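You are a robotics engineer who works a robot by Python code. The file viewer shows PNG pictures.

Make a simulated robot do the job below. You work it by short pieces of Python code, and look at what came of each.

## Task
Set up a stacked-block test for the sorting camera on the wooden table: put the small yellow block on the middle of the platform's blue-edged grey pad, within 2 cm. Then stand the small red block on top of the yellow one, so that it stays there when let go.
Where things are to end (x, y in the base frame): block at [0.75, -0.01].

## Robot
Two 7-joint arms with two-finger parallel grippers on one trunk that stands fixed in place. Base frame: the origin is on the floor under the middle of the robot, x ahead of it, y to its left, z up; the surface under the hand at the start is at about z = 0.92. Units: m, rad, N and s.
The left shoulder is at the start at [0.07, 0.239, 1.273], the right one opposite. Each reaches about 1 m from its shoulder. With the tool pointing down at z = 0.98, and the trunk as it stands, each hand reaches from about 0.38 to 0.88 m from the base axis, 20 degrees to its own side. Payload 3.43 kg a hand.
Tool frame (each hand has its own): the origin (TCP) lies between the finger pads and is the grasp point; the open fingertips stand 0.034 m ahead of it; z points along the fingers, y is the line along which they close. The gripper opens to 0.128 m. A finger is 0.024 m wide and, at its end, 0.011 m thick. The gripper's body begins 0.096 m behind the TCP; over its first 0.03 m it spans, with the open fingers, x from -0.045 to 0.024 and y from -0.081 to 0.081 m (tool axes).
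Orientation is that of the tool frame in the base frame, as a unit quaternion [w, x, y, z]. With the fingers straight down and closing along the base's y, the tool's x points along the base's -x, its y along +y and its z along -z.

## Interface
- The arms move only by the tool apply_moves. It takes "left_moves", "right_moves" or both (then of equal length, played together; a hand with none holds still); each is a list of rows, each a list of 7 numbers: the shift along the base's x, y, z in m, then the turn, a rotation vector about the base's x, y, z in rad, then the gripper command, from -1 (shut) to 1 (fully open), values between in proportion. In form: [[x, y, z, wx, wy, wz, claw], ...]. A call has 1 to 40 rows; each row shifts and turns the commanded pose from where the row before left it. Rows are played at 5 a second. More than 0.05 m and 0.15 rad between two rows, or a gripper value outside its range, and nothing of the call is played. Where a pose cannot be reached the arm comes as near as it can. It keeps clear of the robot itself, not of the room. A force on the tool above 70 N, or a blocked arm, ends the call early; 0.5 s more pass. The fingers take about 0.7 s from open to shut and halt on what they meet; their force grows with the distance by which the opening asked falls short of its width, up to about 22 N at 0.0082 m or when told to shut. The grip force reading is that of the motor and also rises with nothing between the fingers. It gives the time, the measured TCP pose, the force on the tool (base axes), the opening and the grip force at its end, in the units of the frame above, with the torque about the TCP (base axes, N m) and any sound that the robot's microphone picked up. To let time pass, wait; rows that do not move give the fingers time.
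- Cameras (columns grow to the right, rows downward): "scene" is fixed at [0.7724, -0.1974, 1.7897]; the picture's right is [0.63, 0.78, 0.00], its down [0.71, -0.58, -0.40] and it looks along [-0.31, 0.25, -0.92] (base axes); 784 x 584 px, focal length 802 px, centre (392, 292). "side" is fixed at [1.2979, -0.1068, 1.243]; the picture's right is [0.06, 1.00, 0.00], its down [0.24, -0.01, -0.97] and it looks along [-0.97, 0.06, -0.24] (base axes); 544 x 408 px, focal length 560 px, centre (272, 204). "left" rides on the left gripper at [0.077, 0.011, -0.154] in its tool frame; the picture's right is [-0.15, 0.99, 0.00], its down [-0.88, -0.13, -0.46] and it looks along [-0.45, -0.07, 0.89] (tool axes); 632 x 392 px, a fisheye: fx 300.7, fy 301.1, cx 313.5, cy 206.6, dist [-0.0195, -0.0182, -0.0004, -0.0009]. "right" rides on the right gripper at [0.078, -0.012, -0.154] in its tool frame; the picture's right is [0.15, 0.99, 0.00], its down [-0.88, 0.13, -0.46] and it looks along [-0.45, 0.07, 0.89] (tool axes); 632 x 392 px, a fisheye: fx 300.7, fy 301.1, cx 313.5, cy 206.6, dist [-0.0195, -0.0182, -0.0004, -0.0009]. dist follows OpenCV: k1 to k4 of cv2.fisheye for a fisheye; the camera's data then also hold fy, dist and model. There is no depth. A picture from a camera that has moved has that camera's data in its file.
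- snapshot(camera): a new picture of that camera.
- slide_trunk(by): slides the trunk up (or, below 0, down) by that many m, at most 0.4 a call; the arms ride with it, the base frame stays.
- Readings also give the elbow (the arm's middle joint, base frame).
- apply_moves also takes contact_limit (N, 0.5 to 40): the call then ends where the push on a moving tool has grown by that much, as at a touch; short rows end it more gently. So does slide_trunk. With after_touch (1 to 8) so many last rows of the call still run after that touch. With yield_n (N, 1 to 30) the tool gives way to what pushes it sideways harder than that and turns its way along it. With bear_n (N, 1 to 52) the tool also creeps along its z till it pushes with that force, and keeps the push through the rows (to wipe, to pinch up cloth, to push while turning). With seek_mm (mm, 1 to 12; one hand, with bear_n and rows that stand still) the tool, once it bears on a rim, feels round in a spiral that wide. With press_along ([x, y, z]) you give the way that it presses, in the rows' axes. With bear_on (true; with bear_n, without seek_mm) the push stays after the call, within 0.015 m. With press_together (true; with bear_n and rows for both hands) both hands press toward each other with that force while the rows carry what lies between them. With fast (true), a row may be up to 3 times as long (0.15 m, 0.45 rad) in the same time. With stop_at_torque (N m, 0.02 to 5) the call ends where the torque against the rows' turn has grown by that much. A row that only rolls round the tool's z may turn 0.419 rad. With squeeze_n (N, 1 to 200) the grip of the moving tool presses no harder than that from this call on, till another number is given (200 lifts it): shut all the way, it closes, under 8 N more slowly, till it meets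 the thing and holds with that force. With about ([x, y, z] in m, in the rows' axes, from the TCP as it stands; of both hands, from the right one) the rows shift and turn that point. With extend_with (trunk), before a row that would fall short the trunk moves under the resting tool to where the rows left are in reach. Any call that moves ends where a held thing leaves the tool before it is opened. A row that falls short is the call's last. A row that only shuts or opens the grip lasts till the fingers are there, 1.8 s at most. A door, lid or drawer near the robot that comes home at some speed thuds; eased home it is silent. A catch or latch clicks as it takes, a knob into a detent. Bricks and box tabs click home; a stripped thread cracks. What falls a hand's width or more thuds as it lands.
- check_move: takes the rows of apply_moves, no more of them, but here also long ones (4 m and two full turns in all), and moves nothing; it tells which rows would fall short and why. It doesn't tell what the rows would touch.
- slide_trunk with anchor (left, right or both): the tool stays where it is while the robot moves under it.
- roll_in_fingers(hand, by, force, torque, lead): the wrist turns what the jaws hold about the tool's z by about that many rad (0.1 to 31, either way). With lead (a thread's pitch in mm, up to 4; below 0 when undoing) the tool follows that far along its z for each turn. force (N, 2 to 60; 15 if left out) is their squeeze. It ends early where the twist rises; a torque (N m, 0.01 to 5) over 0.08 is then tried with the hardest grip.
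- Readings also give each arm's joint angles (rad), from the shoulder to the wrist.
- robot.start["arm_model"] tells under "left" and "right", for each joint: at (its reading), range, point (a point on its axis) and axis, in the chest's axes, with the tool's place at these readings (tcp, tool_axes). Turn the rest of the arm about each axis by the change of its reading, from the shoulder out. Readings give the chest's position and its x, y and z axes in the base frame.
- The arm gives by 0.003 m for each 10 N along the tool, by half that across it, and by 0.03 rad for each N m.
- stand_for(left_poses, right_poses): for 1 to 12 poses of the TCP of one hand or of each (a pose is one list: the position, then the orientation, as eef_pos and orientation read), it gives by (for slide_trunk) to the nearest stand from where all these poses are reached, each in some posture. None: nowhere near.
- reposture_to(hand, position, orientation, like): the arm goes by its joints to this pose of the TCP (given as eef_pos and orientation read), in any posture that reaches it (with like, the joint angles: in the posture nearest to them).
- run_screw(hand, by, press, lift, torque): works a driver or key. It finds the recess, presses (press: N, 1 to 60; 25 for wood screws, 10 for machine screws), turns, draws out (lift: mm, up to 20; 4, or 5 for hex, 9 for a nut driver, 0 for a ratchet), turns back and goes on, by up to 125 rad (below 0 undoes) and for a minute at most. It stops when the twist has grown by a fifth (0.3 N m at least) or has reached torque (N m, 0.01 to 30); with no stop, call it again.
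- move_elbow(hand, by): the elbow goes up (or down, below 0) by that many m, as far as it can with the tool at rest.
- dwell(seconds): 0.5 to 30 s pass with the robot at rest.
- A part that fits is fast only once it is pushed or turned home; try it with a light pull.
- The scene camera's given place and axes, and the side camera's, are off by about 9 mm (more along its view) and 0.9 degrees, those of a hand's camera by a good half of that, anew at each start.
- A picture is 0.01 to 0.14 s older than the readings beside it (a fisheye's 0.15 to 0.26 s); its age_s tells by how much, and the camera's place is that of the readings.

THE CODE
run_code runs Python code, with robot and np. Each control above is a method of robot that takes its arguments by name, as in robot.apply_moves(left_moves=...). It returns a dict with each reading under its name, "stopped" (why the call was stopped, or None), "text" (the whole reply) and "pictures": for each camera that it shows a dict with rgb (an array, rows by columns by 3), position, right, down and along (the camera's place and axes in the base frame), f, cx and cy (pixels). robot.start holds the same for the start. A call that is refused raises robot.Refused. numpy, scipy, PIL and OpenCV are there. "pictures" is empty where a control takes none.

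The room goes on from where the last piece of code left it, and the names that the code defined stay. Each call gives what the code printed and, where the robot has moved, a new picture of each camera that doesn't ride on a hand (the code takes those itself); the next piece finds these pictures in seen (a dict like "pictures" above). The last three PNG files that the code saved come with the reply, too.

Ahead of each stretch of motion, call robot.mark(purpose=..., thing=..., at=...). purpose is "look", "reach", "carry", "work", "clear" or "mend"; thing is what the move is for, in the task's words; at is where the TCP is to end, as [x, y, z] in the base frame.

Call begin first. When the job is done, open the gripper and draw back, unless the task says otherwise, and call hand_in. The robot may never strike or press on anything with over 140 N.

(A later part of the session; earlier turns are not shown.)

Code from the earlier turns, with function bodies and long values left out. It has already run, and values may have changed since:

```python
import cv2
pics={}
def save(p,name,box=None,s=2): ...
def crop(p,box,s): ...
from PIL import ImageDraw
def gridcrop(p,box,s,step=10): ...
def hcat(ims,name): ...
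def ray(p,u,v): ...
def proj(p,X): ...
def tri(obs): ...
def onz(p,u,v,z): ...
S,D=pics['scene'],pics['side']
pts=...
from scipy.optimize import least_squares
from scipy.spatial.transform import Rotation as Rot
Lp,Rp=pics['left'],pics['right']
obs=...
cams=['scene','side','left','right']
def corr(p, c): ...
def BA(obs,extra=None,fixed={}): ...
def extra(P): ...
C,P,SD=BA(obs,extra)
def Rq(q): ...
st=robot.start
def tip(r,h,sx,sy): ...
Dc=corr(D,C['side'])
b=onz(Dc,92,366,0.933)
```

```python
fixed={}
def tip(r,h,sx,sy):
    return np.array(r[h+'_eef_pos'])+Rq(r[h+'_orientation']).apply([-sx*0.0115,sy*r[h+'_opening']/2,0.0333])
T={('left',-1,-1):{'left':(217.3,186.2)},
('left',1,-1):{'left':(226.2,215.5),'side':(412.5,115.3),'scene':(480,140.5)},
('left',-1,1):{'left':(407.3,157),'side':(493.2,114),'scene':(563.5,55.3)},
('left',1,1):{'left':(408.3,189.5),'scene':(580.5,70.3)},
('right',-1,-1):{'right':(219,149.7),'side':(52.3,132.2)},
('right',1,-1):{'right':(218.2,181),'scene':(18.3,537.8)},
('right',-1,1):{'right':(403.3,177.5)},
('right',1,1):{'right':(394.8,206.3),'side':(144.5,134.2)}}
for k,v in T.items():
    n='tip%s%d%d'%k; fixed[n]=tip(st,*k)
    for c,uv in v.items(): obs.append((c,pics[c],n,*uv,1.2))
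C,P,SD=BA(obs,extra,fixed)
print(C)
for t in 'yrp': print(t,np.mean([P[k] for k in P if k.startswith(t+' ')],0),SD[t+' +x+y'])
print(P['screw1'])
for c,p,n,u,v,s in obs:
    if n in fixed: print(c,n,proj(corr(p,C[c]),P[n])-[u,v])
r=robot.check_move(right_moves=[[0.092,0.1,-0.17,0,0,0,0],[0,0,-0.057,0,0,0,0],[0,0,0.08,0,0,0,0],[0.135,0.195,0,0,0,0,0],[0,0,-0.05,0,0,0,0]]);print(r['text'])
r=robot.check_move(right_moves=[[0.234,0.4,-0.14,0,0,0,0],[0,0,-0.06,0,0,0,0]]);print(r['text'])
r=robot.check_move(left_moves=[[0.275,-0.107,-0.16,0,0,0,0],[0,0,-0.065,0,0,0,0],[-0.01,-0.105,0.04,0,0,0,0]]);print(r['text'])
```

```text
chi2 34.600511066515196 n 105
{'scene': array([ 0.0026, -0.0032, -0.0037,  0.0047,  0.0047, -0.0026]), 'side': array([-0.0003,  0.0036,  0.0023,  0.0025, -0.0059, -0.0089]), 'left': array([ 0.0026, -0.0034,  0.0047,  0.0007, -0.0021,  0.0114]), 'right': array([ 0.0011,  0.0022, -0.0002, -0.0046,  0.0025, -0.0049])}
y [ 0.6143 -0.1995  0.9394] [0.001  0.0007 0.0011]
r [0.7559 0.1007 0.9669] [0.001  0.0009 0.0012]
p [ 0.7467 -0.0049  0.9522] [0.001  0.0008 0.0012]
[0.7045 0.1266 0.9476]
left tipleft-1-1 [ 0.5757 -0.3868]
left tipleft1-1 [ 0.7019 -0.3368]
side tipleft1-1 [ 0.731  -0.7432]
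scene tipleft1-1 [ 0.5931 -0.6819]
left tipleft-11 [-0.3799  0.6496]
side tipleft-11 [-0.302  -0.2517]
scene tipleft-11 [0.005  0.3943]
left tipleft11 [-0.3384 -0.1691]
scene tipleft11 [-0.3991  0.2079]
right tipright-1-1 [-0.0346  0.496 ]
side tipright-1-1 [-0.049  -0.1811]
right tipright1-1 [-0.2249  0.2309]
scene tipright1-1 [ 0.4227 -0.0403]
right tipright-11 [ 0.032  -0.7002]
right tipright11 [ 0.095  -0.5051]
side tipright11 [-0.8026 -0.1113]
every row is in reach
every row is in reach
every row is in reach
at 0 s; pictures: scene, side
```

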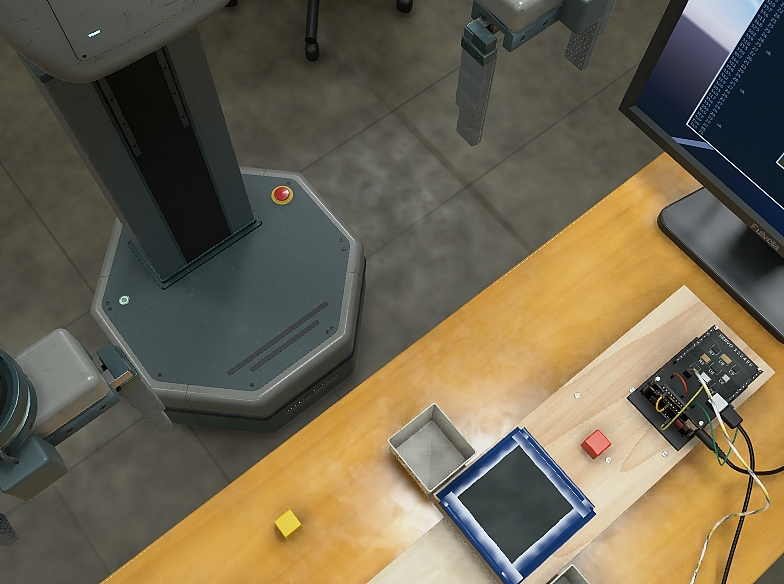

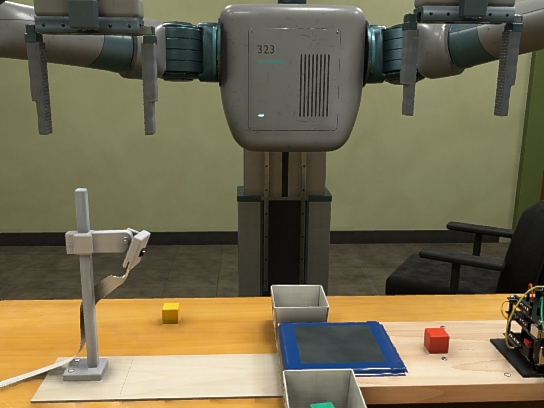

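```python
from scipy.special import comb
last=robot.start
def claw(w): return -1+2*w/0.128
Rdown=Rq([0,0,1,0])
def bez(ctrl,n):
    ctrl=np.array(ctrl,float);m=len(ctrl)-1
    t=np.linspace(0,1,400)[:,None]
    B=sum(comb(m,i)*t**i*(1-t)**(m-i)*ctrl[i] for i in range(m+1))
    s=np.r_[0,np.cumsum(np.linalg.norm(np.diff(B,axis=0),axis=1))]
    u=np.linspace(0,1,n+1);e=3*u**2-2*u**3
    return np.array([np.interp(e*s[-1],s,B[:,k]) for k in range(3)]).T,e
def rows(ctrl,n,g0,g1=None,rot=np.zeros(3)):
    p,e=bez([last['right_eef_pos']]+list(ctrl),n)
    g1=g0 if g1 is None else g1
    return [list(map(float,[*(p[i+1]-p[i]),*(rot*(e[i+1]-e[i])),g0+(g1-g0)*min(1,(i+1)/max(1,n-2))])) for i in range(n)]
def go(rw,**k):
    global last
    last=robot.apply_moves(right_moves=rw,**k)
    print({k:last[k] for k in ['time','stopped','right_eef_pos','right_orientation','right_force','right_opening','right_grasp_force','right_elbow']})
    return last
robot.mark(purpose='reach',thing='small yellow block',at=[0.6143,-0.1995,0.9575])
rot=(Rdown*Rq(last['right_orientation']).inv()).as_rotvec()
go(rows([[0.6143,-0.1995,1.12],[0.6143,-0.1995,1.0]],10,1,claw(0.056),rot))
R1=robot.snapshot(camera='right')['pictures']['right'];r1=last
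def overlay(p,c,PP,box,s,name=None):
    im=gridcrop(p,box,s,20 if box[2]-box[0]>100 else 10);d=ImageDraw.Draw(im);q=corr(p,C[c])
    for X in PP:
        u,v=proj(q,X);x,y=(u+.5-box[0])*s,(v+.5-box[1])*s;d.ellipse([x-2,y-2,x+2,y+2],fill=(0,255,255))
    if name: im.save(name)
    return im
tips=lambda r:[tip(r,'right',a,b) for a in(-1,1) for b in (-1,1)]
overlay(R1,'right',[P[k] for k in P if k[:2]=='y ']+tips(last),(240,110,400,230),7,'a.png');print(R1['age_s'])
```

```text
{'time': 3.2, 'stopped': None, 'right_eef_pos': [0.6116, -0.2012, 0.9992], 'right_orientation': [0.001, 0.001, 1.0, -0.001], 'right_force': [-0.4, -0.7, 0.2], 'right_opening': 0.0562, 'right_grasp_force': 0.0, 'right_elbow': [0.4216, -0.483, 1.2407]}
0.161
at 3 s; pictures: scene, side, a.png
```

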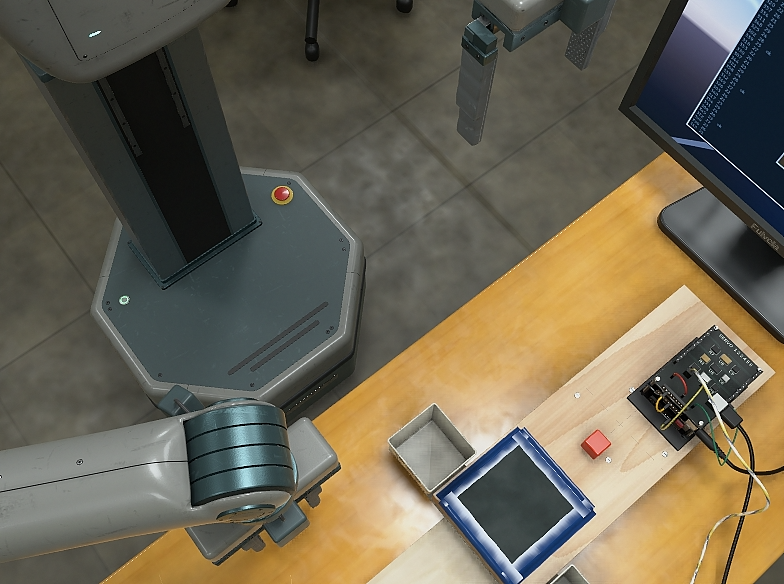

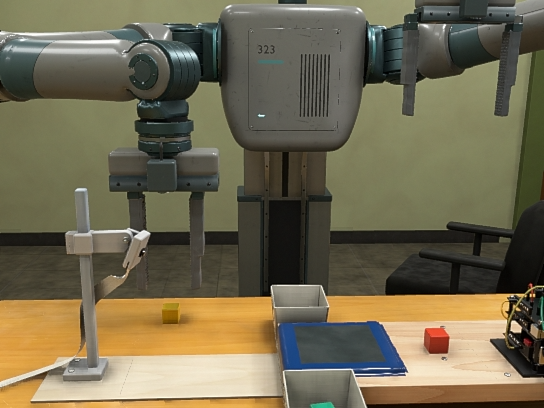

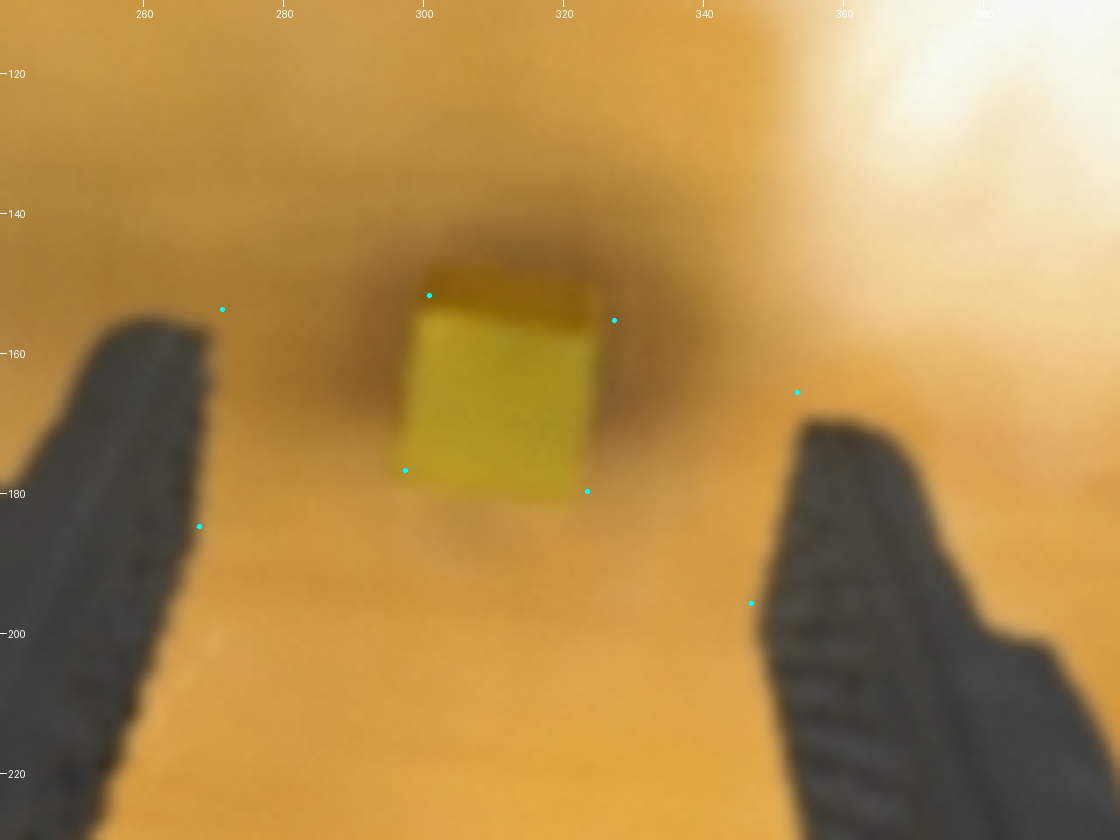

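```python
s=robot.snapshot(camera='right');print(s['text']);R1=s['pictures']['right']
def rel(p,r):
    Ri=Rq(r['right_orientation']).inv()
    return Ri.apply(p['position']-np.array(r['right_eef_pos'])),Ri.apply(p['along']),Ri.apply(p['right'])
print(rel(Rp,st));print(rel(R1,last)); print(R1['position'])
print(s.keys())
overlay(R1,'right',[P[k] for k in P if k[:2]=='y ']+tips(last),(240,110,400,230),7,'a.png')
overlay(seen['side'],'side',[P[k] for k in P if k[:2]=='y ']+tips(last),(120,250,220,340),10,'b.png')
```

```text
taken
(array([ 0.0778, -0.0108, -0.1544]), array([-0.4529,  0.0677,  0.889 ]), array([ 0.1469,  0.9891, -0.0005]))
(array([ 0.0764, -0.011 , -0.1579]), array([-0.4501,  0.0694,  0.8903]), array([ 0.1475,  0.9891, -0.0024]))
[ 0.5349 -0.2117  1.157 ]
dict_keys(['stopped', 'text', 'taken', 'pictures'])
at 3 s; pictures: a.png, b.png
```

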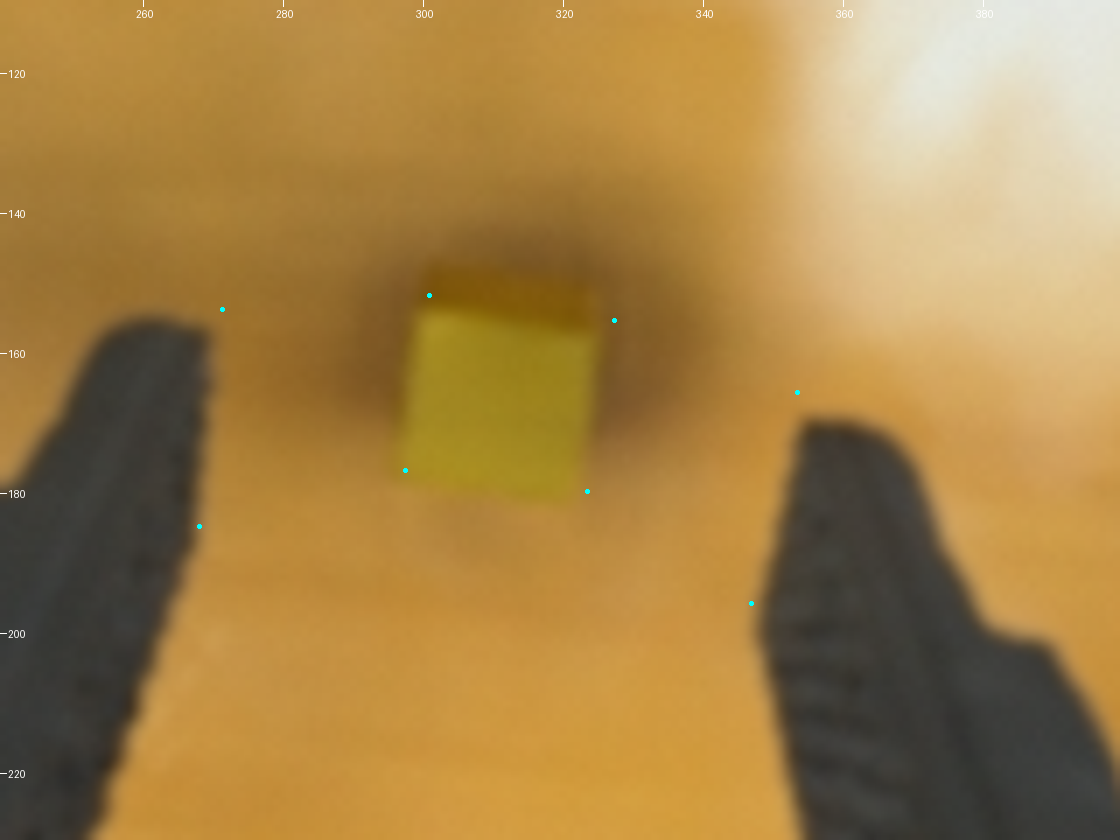

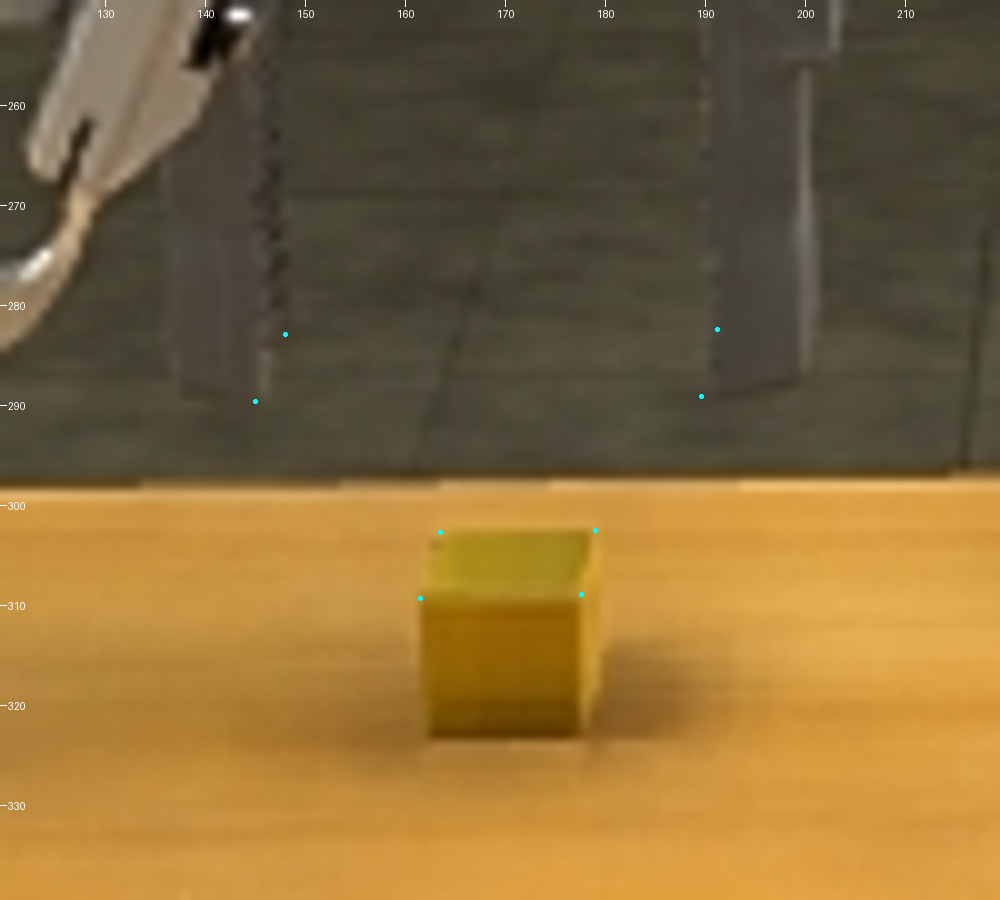

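```python
Ri0=Rq(st['right_orientation']).inv()
mount={'position':Ri0.apply(Rp['position']-np.array(st['right_eef_pos'])),**{k:Ri0.apply(Rp[k]) for k in('right','down','along')}}
def handpic(p,r):
    q=dict(p);R_=Rq(r['right_orientation'])
    q['position']=np.array(r['right_eef_pos'])+R_.apply(mount['position'])
    for k in('right','down','along'):q[k]=R_.apply(mount[k])
    return q
uvs=[(298.8,153.6),(325.2,157),(321.8,181.7),(295.5,178.3)]
for q in (R1,handpic(R1,last)):
    X=np.array([onz(corr(q,C['right']),*uv,0.9394) for uv in uvs]);print(X,X.mean(0))
```

```text
[[ 0.6059 -0.211   0.9394]
 [ 0.6056 -0.1908  0.9394]
 [ 0.6262 -0.19    0.9394]
 [ 0.6264 -0.2109  0.9394]] [ 0.616  -0.2007  0.9394]
[[ 0.604  -0.2112  0.9394]
 [ 0.6037 -0.1913  0.9394]
 [ 0.624  -0.1906  0.9394]
 [ 0.6243 -0.2111  0.9394]] [ 0.614  -0.201   0.9394]
at 3 s; pictures: none, as the robot has not moved
```

```python
p=np.array(last['right_eef_pos'])
rw=rows([p+[0.0025,0.0003,-0.0415]],4,claw(0.056))
go(rw+[[0,0,0,0,0,0,-1]],squeeze_n=15)
R2=robot.snapshot(camera='right')['pictures']['right'];r2=last;print(rel(R2,last)[0])
a=overlay(R2,'right',[P[k] for k in P if k[:2]=='y ']+tips(last),(250,130,370,250),6)
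b=overlay(robot.snapshot(camera='side')['pictures']['side'],'side',[P[k] for k in P if k[:2]=='y ']+tips(last),(140,275,200,335),12)
hcat([a,b],'a.png')
```

```text
{'time': 6.4, 'stopped': None, 'right_eef_pos': [0.616, -0.1993, 0.9594], 'right_orientation': [-0.001, 0.001, 1.0, -0.001], 'right_force': [0.7, 0.0, -0.6], 'right_opening': 0.0204, 'right_grasp_force': 13.3, 'right_elbow': [0.4224, -0.4762, 1.2209]}
[ 0.0769 -0.0126 -0.156 ]
at 6 s; pictures: scene, side, a.png
```

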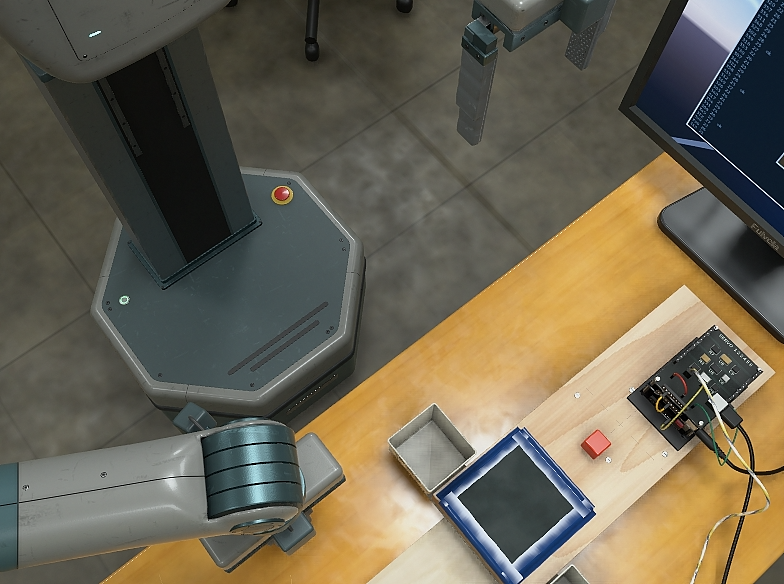

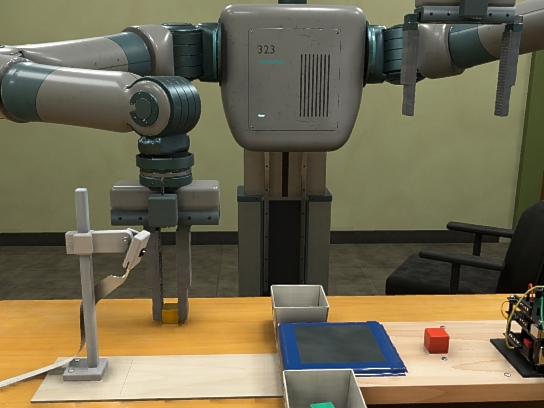

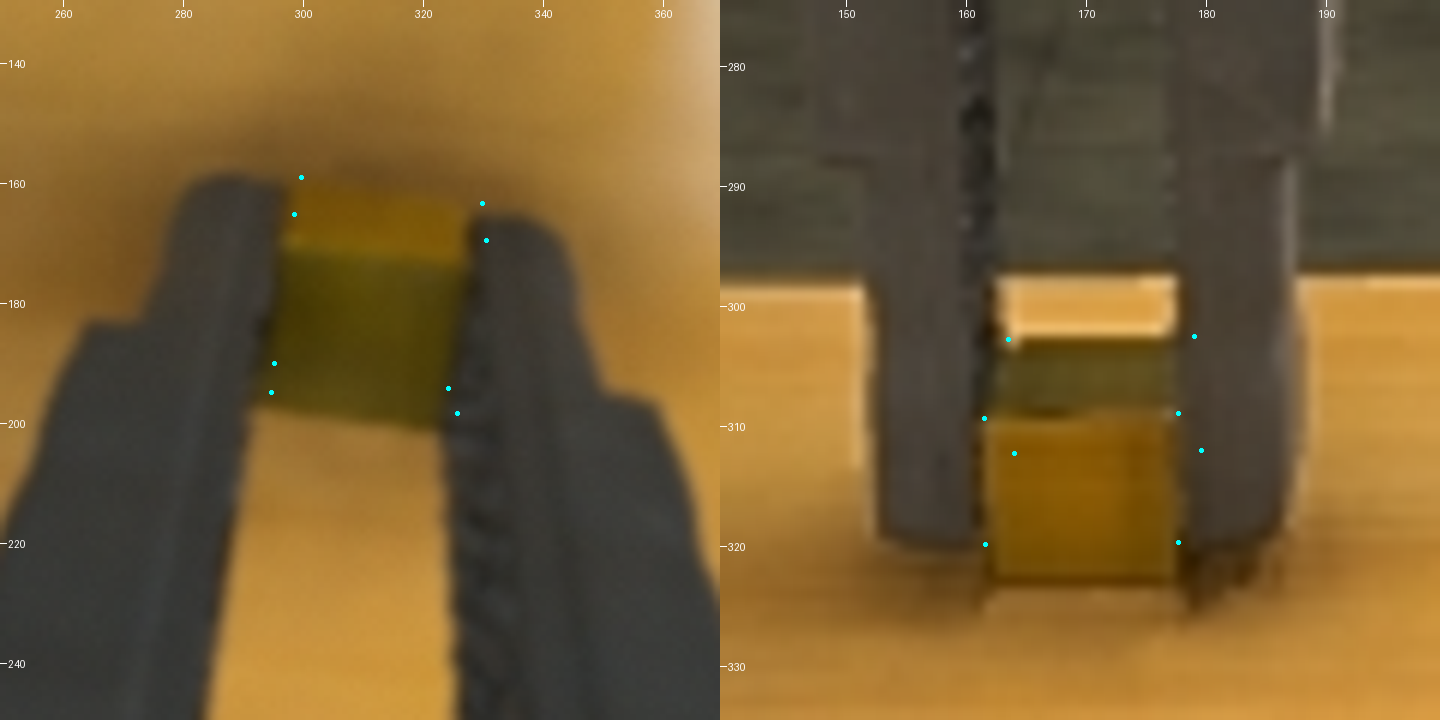

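```python
ctrl=[[0.616,-0.199,1.08],[0.65,-0.05,1.07],[0.748,-0.007,1.09],[0.748,-0.007,0.999]]
pp,_=bez([last['right_eef_pos']]+ctrl,14);print(pp)
assert all(q[2]-0.04>0.99 for q in pp if 0.59<q[0]<0.71 and -0.1<q[1]<0.02)
robot.mark(purpose='carry',thing='small yellow block',at=[0.748,-0.007,0.992])
go(rows(ctrl,14,-1))
if not last['stopped']:
    go([[0,0,-0.003,0,0,0,-1],[0,0,-0.002,0,0,0,-1]]+[[0,0,-0.0015,0,0,0,-1]]*4,contact_limit=3)
print(last['text'])
R3=robot.snapshot(camera='right')['pictures']['right'];r3=last;print(rel(R3,last)[0])
a=overlay(R3,'right',[P[k] for k in P if k[:2] in('p ','r ')]+tips(last),(210,100,500,290),3)
b=overlay(robot.snapshot(camera='side')['pictures']['side'],'side',[P[k] for k in P if k[:2]=='p ']+tips(last),(300,295,370,365),10)
hcat([a,b],'a.png')
```

```text
[[ 0.616  -0.1993  0.9594]
 [ 0.616  -0.1992  0.9643]
 [ 0.6163 -0.1978  0.9778]
 [ 0.6178 -0.1923  0.9979]
 [ 0.622  -0.1789  1.0206]
 [ 0.6304 -0.1567  1.0407]
 [ 0.6431 -0.1287  1.0552]
 [ 0.6599 -0.0987  1.0638]
 [ 0.6799 -0.0695  1.067 ]
 [ 0.7018 -0.0436  1.0642]
 [ 0.7233 -0.0236  1.0542]
 [ 0.7393 -0.0119  1.0365]
 [ 0.7463 -0.0078  1.0174]
 [ 0.7479 -0.007   1.0039]
 [ 0.748  -0.007   0.999 ]]
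{'time': 10.3, 'stopped': None, 'right_eef_pos': [0.7466, -0.0063, 0.9996], 'right_orientation': [0.002, 0.001, 1.0, -0.001], 'right_force': [-0.5, 0.3, -0.9], 'right_opening': 0.0204, 'right_grasp_force': 13.5, 'right_elbow': [0.4987, -0.2438, 1.2453]}
{'time': 11.9, 'stopped': "stopped in row 5 (right hand): the force on the tool changed by as much as was asked; the commanded pose now lies on the row's line, as far along as the tool got", 'right_eef_pos': [0.7468, -0.0076, 0.9929], 'right_orientation': [0.002, 0.001, 1.0, 0.0], 'right_force': [-0.1, 1.2, 1.2], 'right_opening': 0.0204, 'right_grasp_force': 13.2, 'right_elbow': [0.4983, -0.2465, 1.2398]}
time: 11.9
left_eef_pos: [0.4808, 0.2063, 1.2093]
left_orientation: [-0.002, 0.0, 1.0, -0.002]
left_force: [0.6, -0.4, 1.2]
left_torque: [-0.02, -0.01, 0.02]
left_opening: 0.128
left_grasp_force: 0.1
left_joint angles: [1.805, 0.778, -1.34, 2.107, 1.923, -1.817, 1.393]
left_elbow: [0.3868, 0.5167, 1.3552]
right_eef_pos: [0.7468, -0.0076, 0.9929]
right_orientation: [0.002, 0.001, 1.0, 0.0]
right_force: [-0.1, 1.2, 1.2]
right_torque: [0.03, 0.01, 0.0]
right_opening: 0.0204
right_grasp_force: 13.2
right_joint angles: [1.496, 0.093, -1.531, 0.967, -1.656, 1.546, -2.267]
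right_elbow: [0.4983, -0.2465, 1.2398]
right joints allow a turn about the tool's z of: [5.236, -0.698]
trunk travel left (down, up): [-0.753, 0.187]
chest position: [0.0067, 0.0015, 1.2729]
chest axes: [[1.0, 0.0, -0.0046], [-0.0001, 1.0, -0.0012], [0.0046, 0.0012, 1.0]]
stopped in row 5 (right hand): the force on the tool changed by as much as was asked; the commanded pose now lies on the row's line, as far along as the tool got
[ 0.0776 -0.0116 -0.1565]
at 12 s; pictures: scene, side, a.png
```

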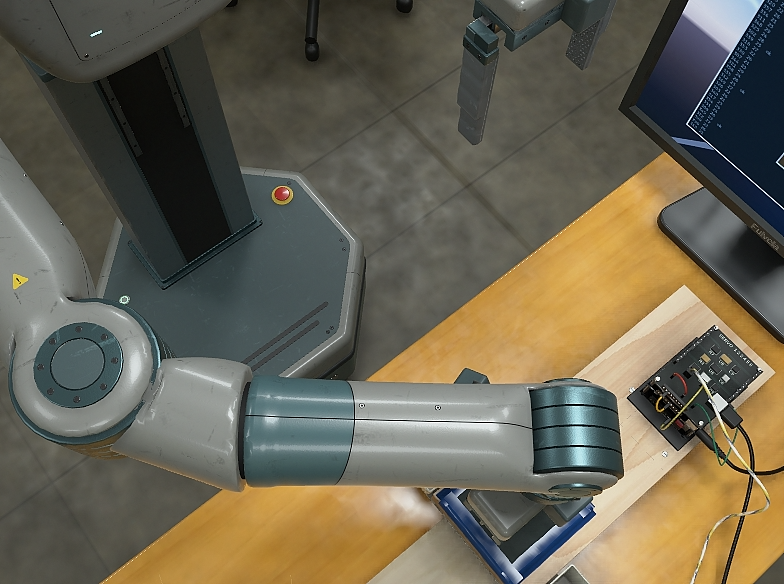

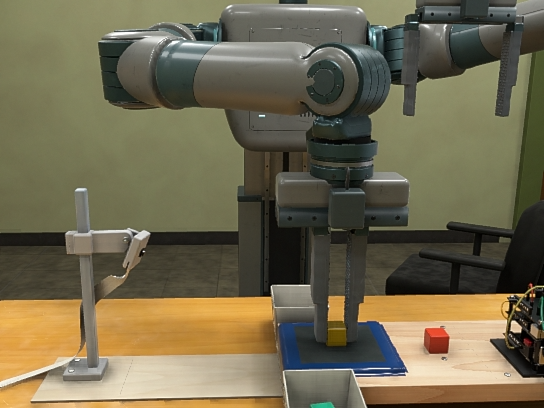

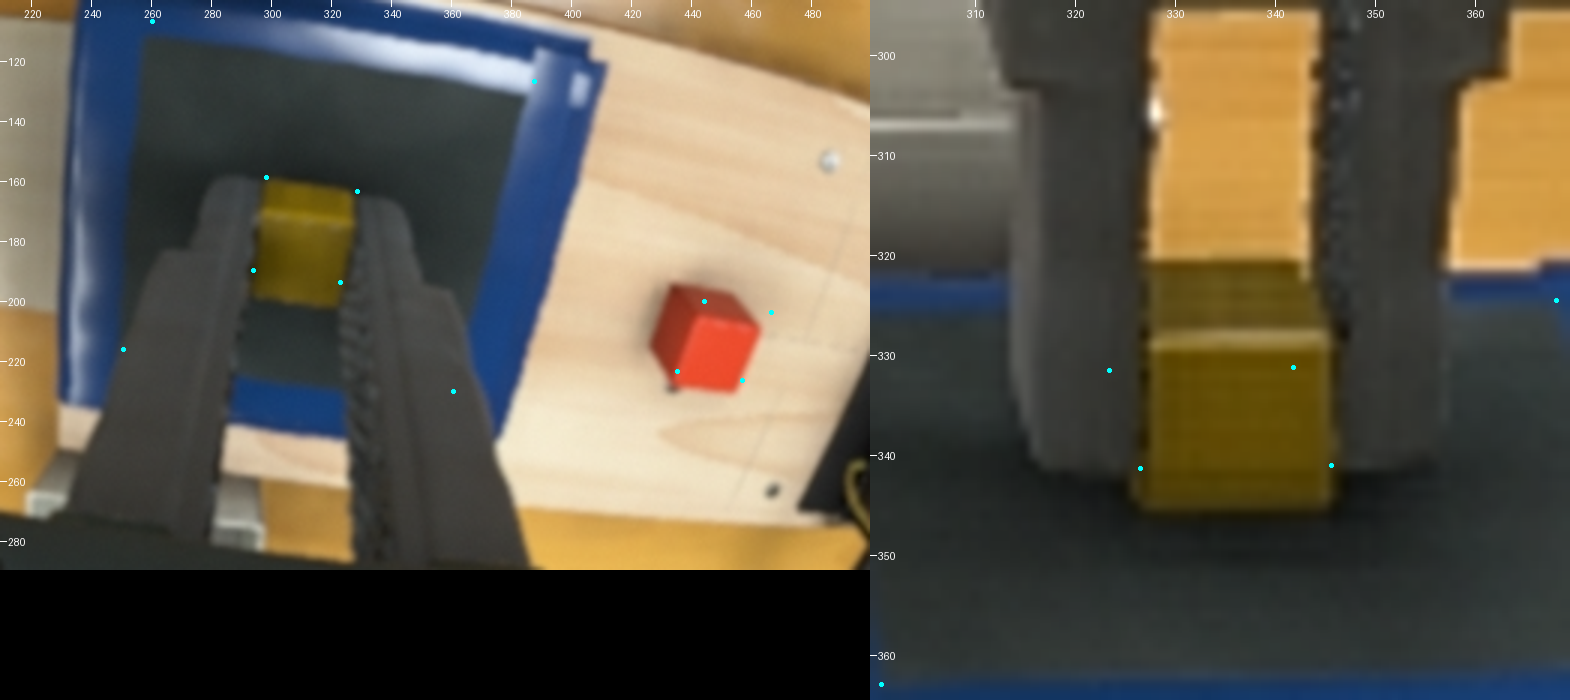

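```python
hcat([gridcrop(R3,(415,185,475,245),12),gridcrop(R3,(280,150,340,210),12)],'a.png')
hcat([gridcrop(R3,(240,95,280,135),12),gridcrop(R3,(365,110,405,150),12),gridcrop(R3,(465,135,505,175),12)],'b.png')
```

```text
at 12 s; pictures: a.png, b.png
```

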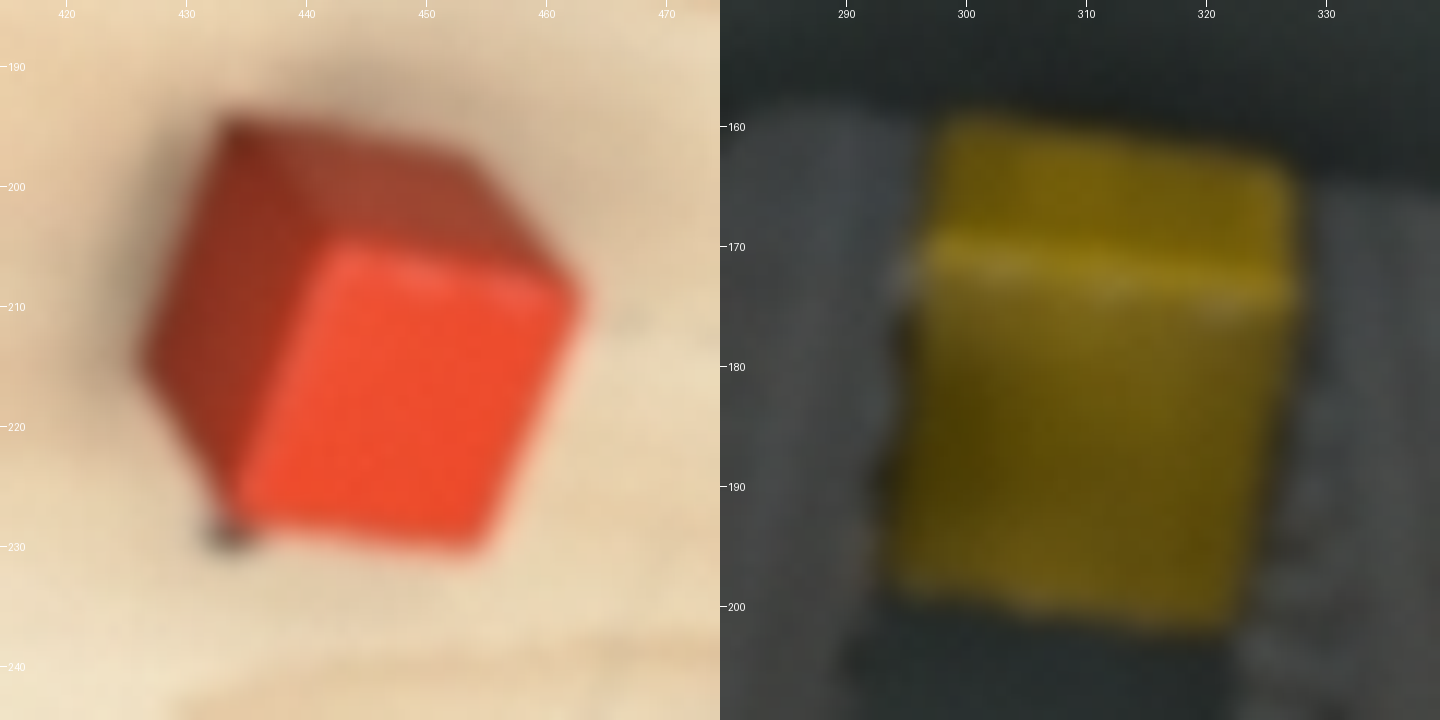

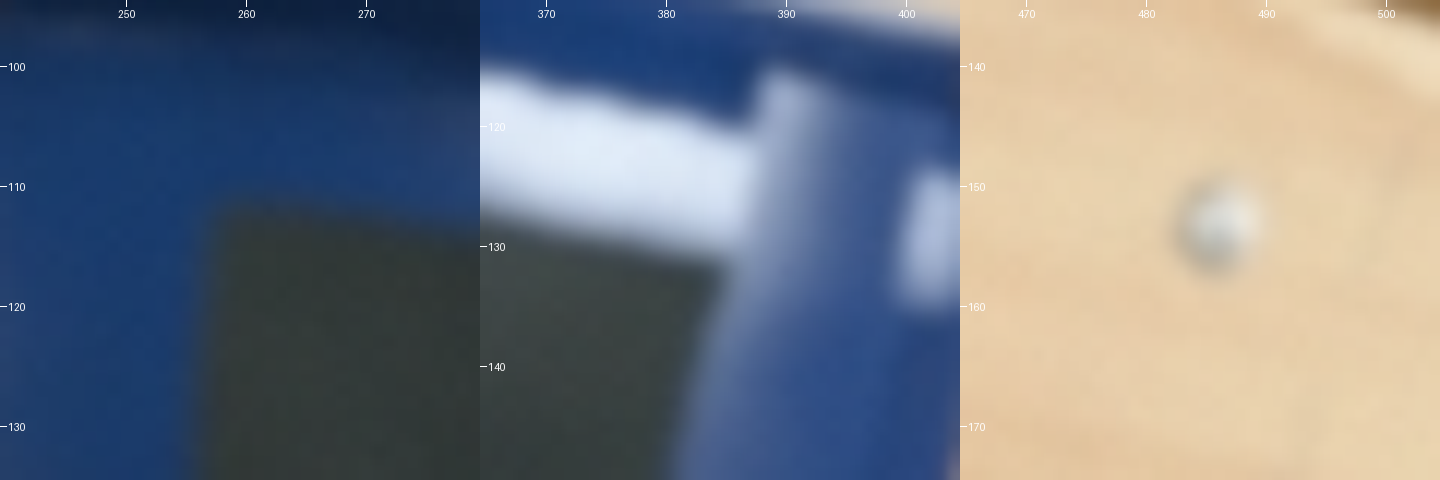

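```python
q=corr(handpic(R3,r3),C['right'])
ruv=[(441.2,204.2),(463.8,208.2),(455,231.4),(432.8,228)]
yuv=[(295.8,169.3),(328.2,173.2),(322.8,202.8),(292.3,199)]
Xr=np.array([onz(q,*uv,0.9675) for uv in ruv]);Xy=np.array([onz(q,*uv,0.9728) for uv in yuv])
print(Xr,Xr.mean(0));print(Xy,Xy.mean(0));print('d',Xr.mean(0)-Xy.mean(0))
print(onz(q,257.3,110.7,0.9528),onz(q,385.5,131.3,0.9528))
print(robot.check_move(right_moves=[[0,0,0.05,0,0,0,0],[0.01,0.107,0,0,0,0,0],[0,0,-0.056,0,0,0,0]])['text'])
Sc=corr(S,C['scene']);print('electronics',onz(Sc,627,397,0.95),onz(Sc,678,450,0.95))
```

```text
[[0.7482 0.0883 0.9675]
 [0.7484 0.1089 0.9675]
 [0.769  0.1093 0.9675]
 [0.7685 0.0886 0.9675]] [0.7585 0.0988 0.9675]
[[ 0.737  -0.0179  0.9728]
 [ 0.7366  0.0025  0.9728]
 [ 0.7576  0.0025  0.9728]
 [ 0.7578 -0.0176  0.9728]] [ 0.7472 -0.0076  0.9728]
d [ 0.0113  0.1064 -0.0053]
[ 0.707  -0.0486  0.9528] [0.7077 0.0379 0.9528]
every row is in reach
electronics [0.7407 0.1669 0.95  ] [0.8156 0.1671 0.95  ]
at 12 s; pictures: scene, side
```

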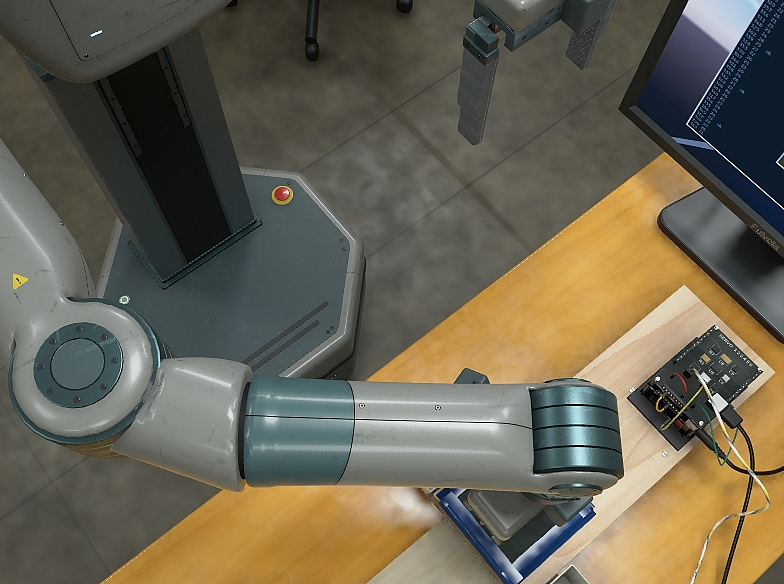

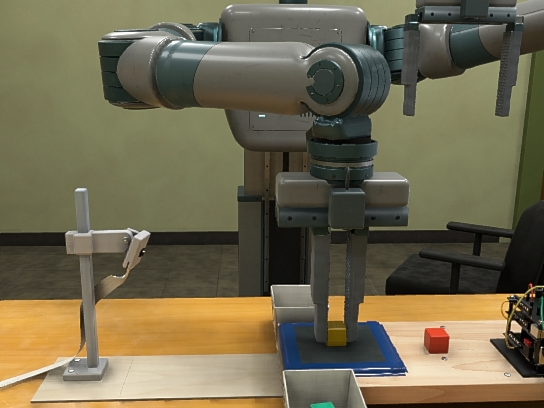

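```python
p=np.array(last['right_eef_pos']);pY=p.copy()
tgt=p+[0.011,0.1066,-0.0058]
g=claw(0.05)
ctrl=[p+[0,0,0.055],p+[0,0,0.06],tgt+[0,0,0.06],tgt+[0,0,0.055],tgt]
pp,_=bez([p]+ctrl,11);print(pp)
rw=rows(ctrl,11,g)
robot.mark(purpose='clear',thing='small yellow block',at=p.tolist())
go([[0,0,0,0,0,0,g]])
assert last['right_opening']>0.04
robot.mark(purpose='reach',thing='small red block',at=tgt.tolist())
go(rw)
R4=robot.snapshot(camera='right')['pictures']['right'];r4=last;print(rel(R4,last)[0])
a=gridcrop(R4,(260,140,360,220),8)
b=overlay(robot.snapshot(camera='side')['pictures']['side'],'side',tips(last),(390,290,490,370),8)
hcat([a,b],'a.png')
```

```text
[[ 0.7468 -0.0076  0.9929]
 [ 0.7468 -0.0076  0.9972]
 [ 0.7468 -0.0073  1.0088]
 [ 0.7472 -0.0041  1.0259]
 [ 0.7487  0.011   1.0403]
 [ 0.7511  0.0344  1.0448]
 [ 0.7537  0.059   1.0432]
 [ 0.756   0.0817  1.0359]
 [ 0.7575  0.0956  1.0201]
 [ 0.7578  0.0987  1.003 ]
 [ 0.7578  0.099   0.9914]
 [ 0.7578  0.099   0.9871]]
{'time': 12.6, 'stopped': None, 'right_eef_pos': [0.7471, -0.0076, 0.9926], 'right_orientation': [0.001, 0.001, 1.0, -0.001], 'right_force': [0.2, -0.4, 0.1], 'right_opening': 0.0502, 'right_grasp_force': 0.1, 'right_elbow': [0.4978, -0.2442, 1.2418]}
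{'time': 15.3, 'stopped': None, 'right_eef_pos': [0.7597, 0.0994, 0.9874], 'right_orientation': [0.001, 0.001, 1.0, -0.001], 'right_force': [-0.8, 0.0, 0.2], 'right_opening': 0.0502, 'right_grasp_force': 0.1, 'right_elbow': [0.4717, -0.0894, 1.2409]}
[ 0.0771 -0.0106 -0.1551]
at 15 s; pictures: scene, side, a.png
```

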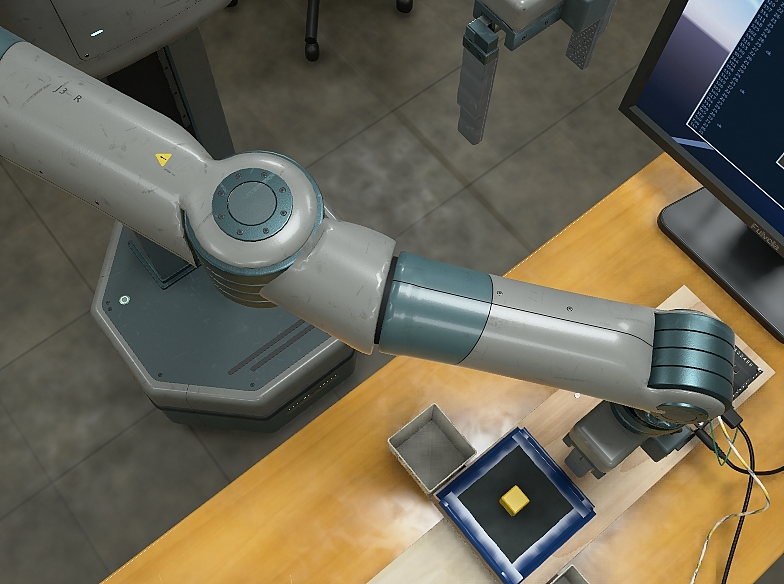

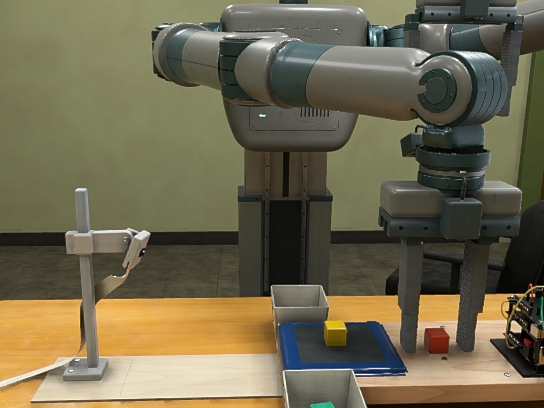

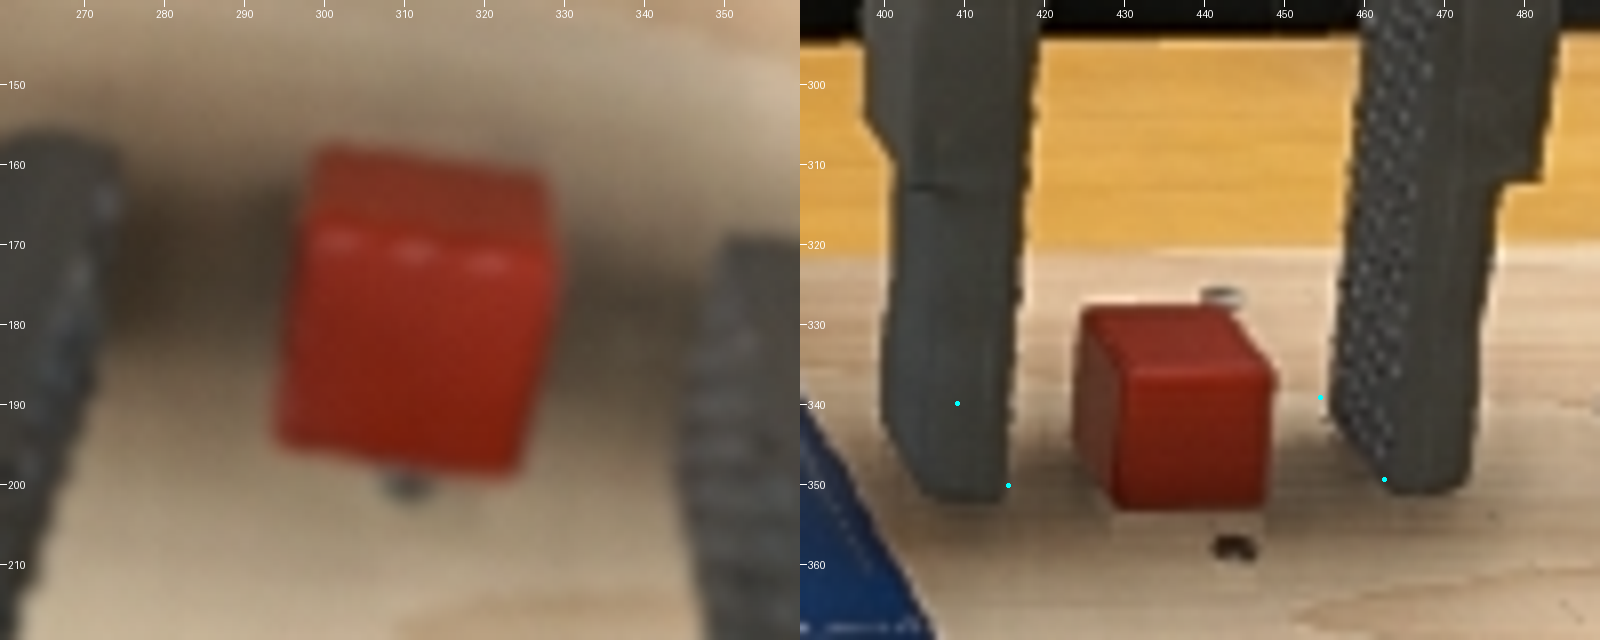

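```python
go([[0,0,0,0,0,0,-1]],squeeze_n=15)
R5=robot.snapshot(camera='right')['pictures']['right'];r5=last;print(rel(R5,last)[0])
S5=robot.snapshot(camera='scene')['pictures']['scene'];D5=robot.snapshot(camera='side')['pictures']['side']
hcat([gridcrop(R5,(280,150,340,210),12),gridcrop(R5,(135,115,195,175),12)],'a.png')
hcat([gridcrop(S5,(490,476,540,526),12),gridcrop(D5,(310,308,360,358),12)],'b.png')
```

```text
{'time': 17.5, 'stopped': None, 'right_eef_pos': [0.7602, 0.0993, 0.9873], 'right_orientation': [0.0, 0.0, 1.0, 0.001], 'right_force': [0.3, 0.0, 0.6], 'right_opening': 0.0204, 'right_grasp_force': 13.1, 'right_elbow': [0.4712, -0.0837, 1.2457]}
[ 0.0762 -0.0099 -0.1556]
at 17 s; pictures: scene, side, a.png, b.png
```

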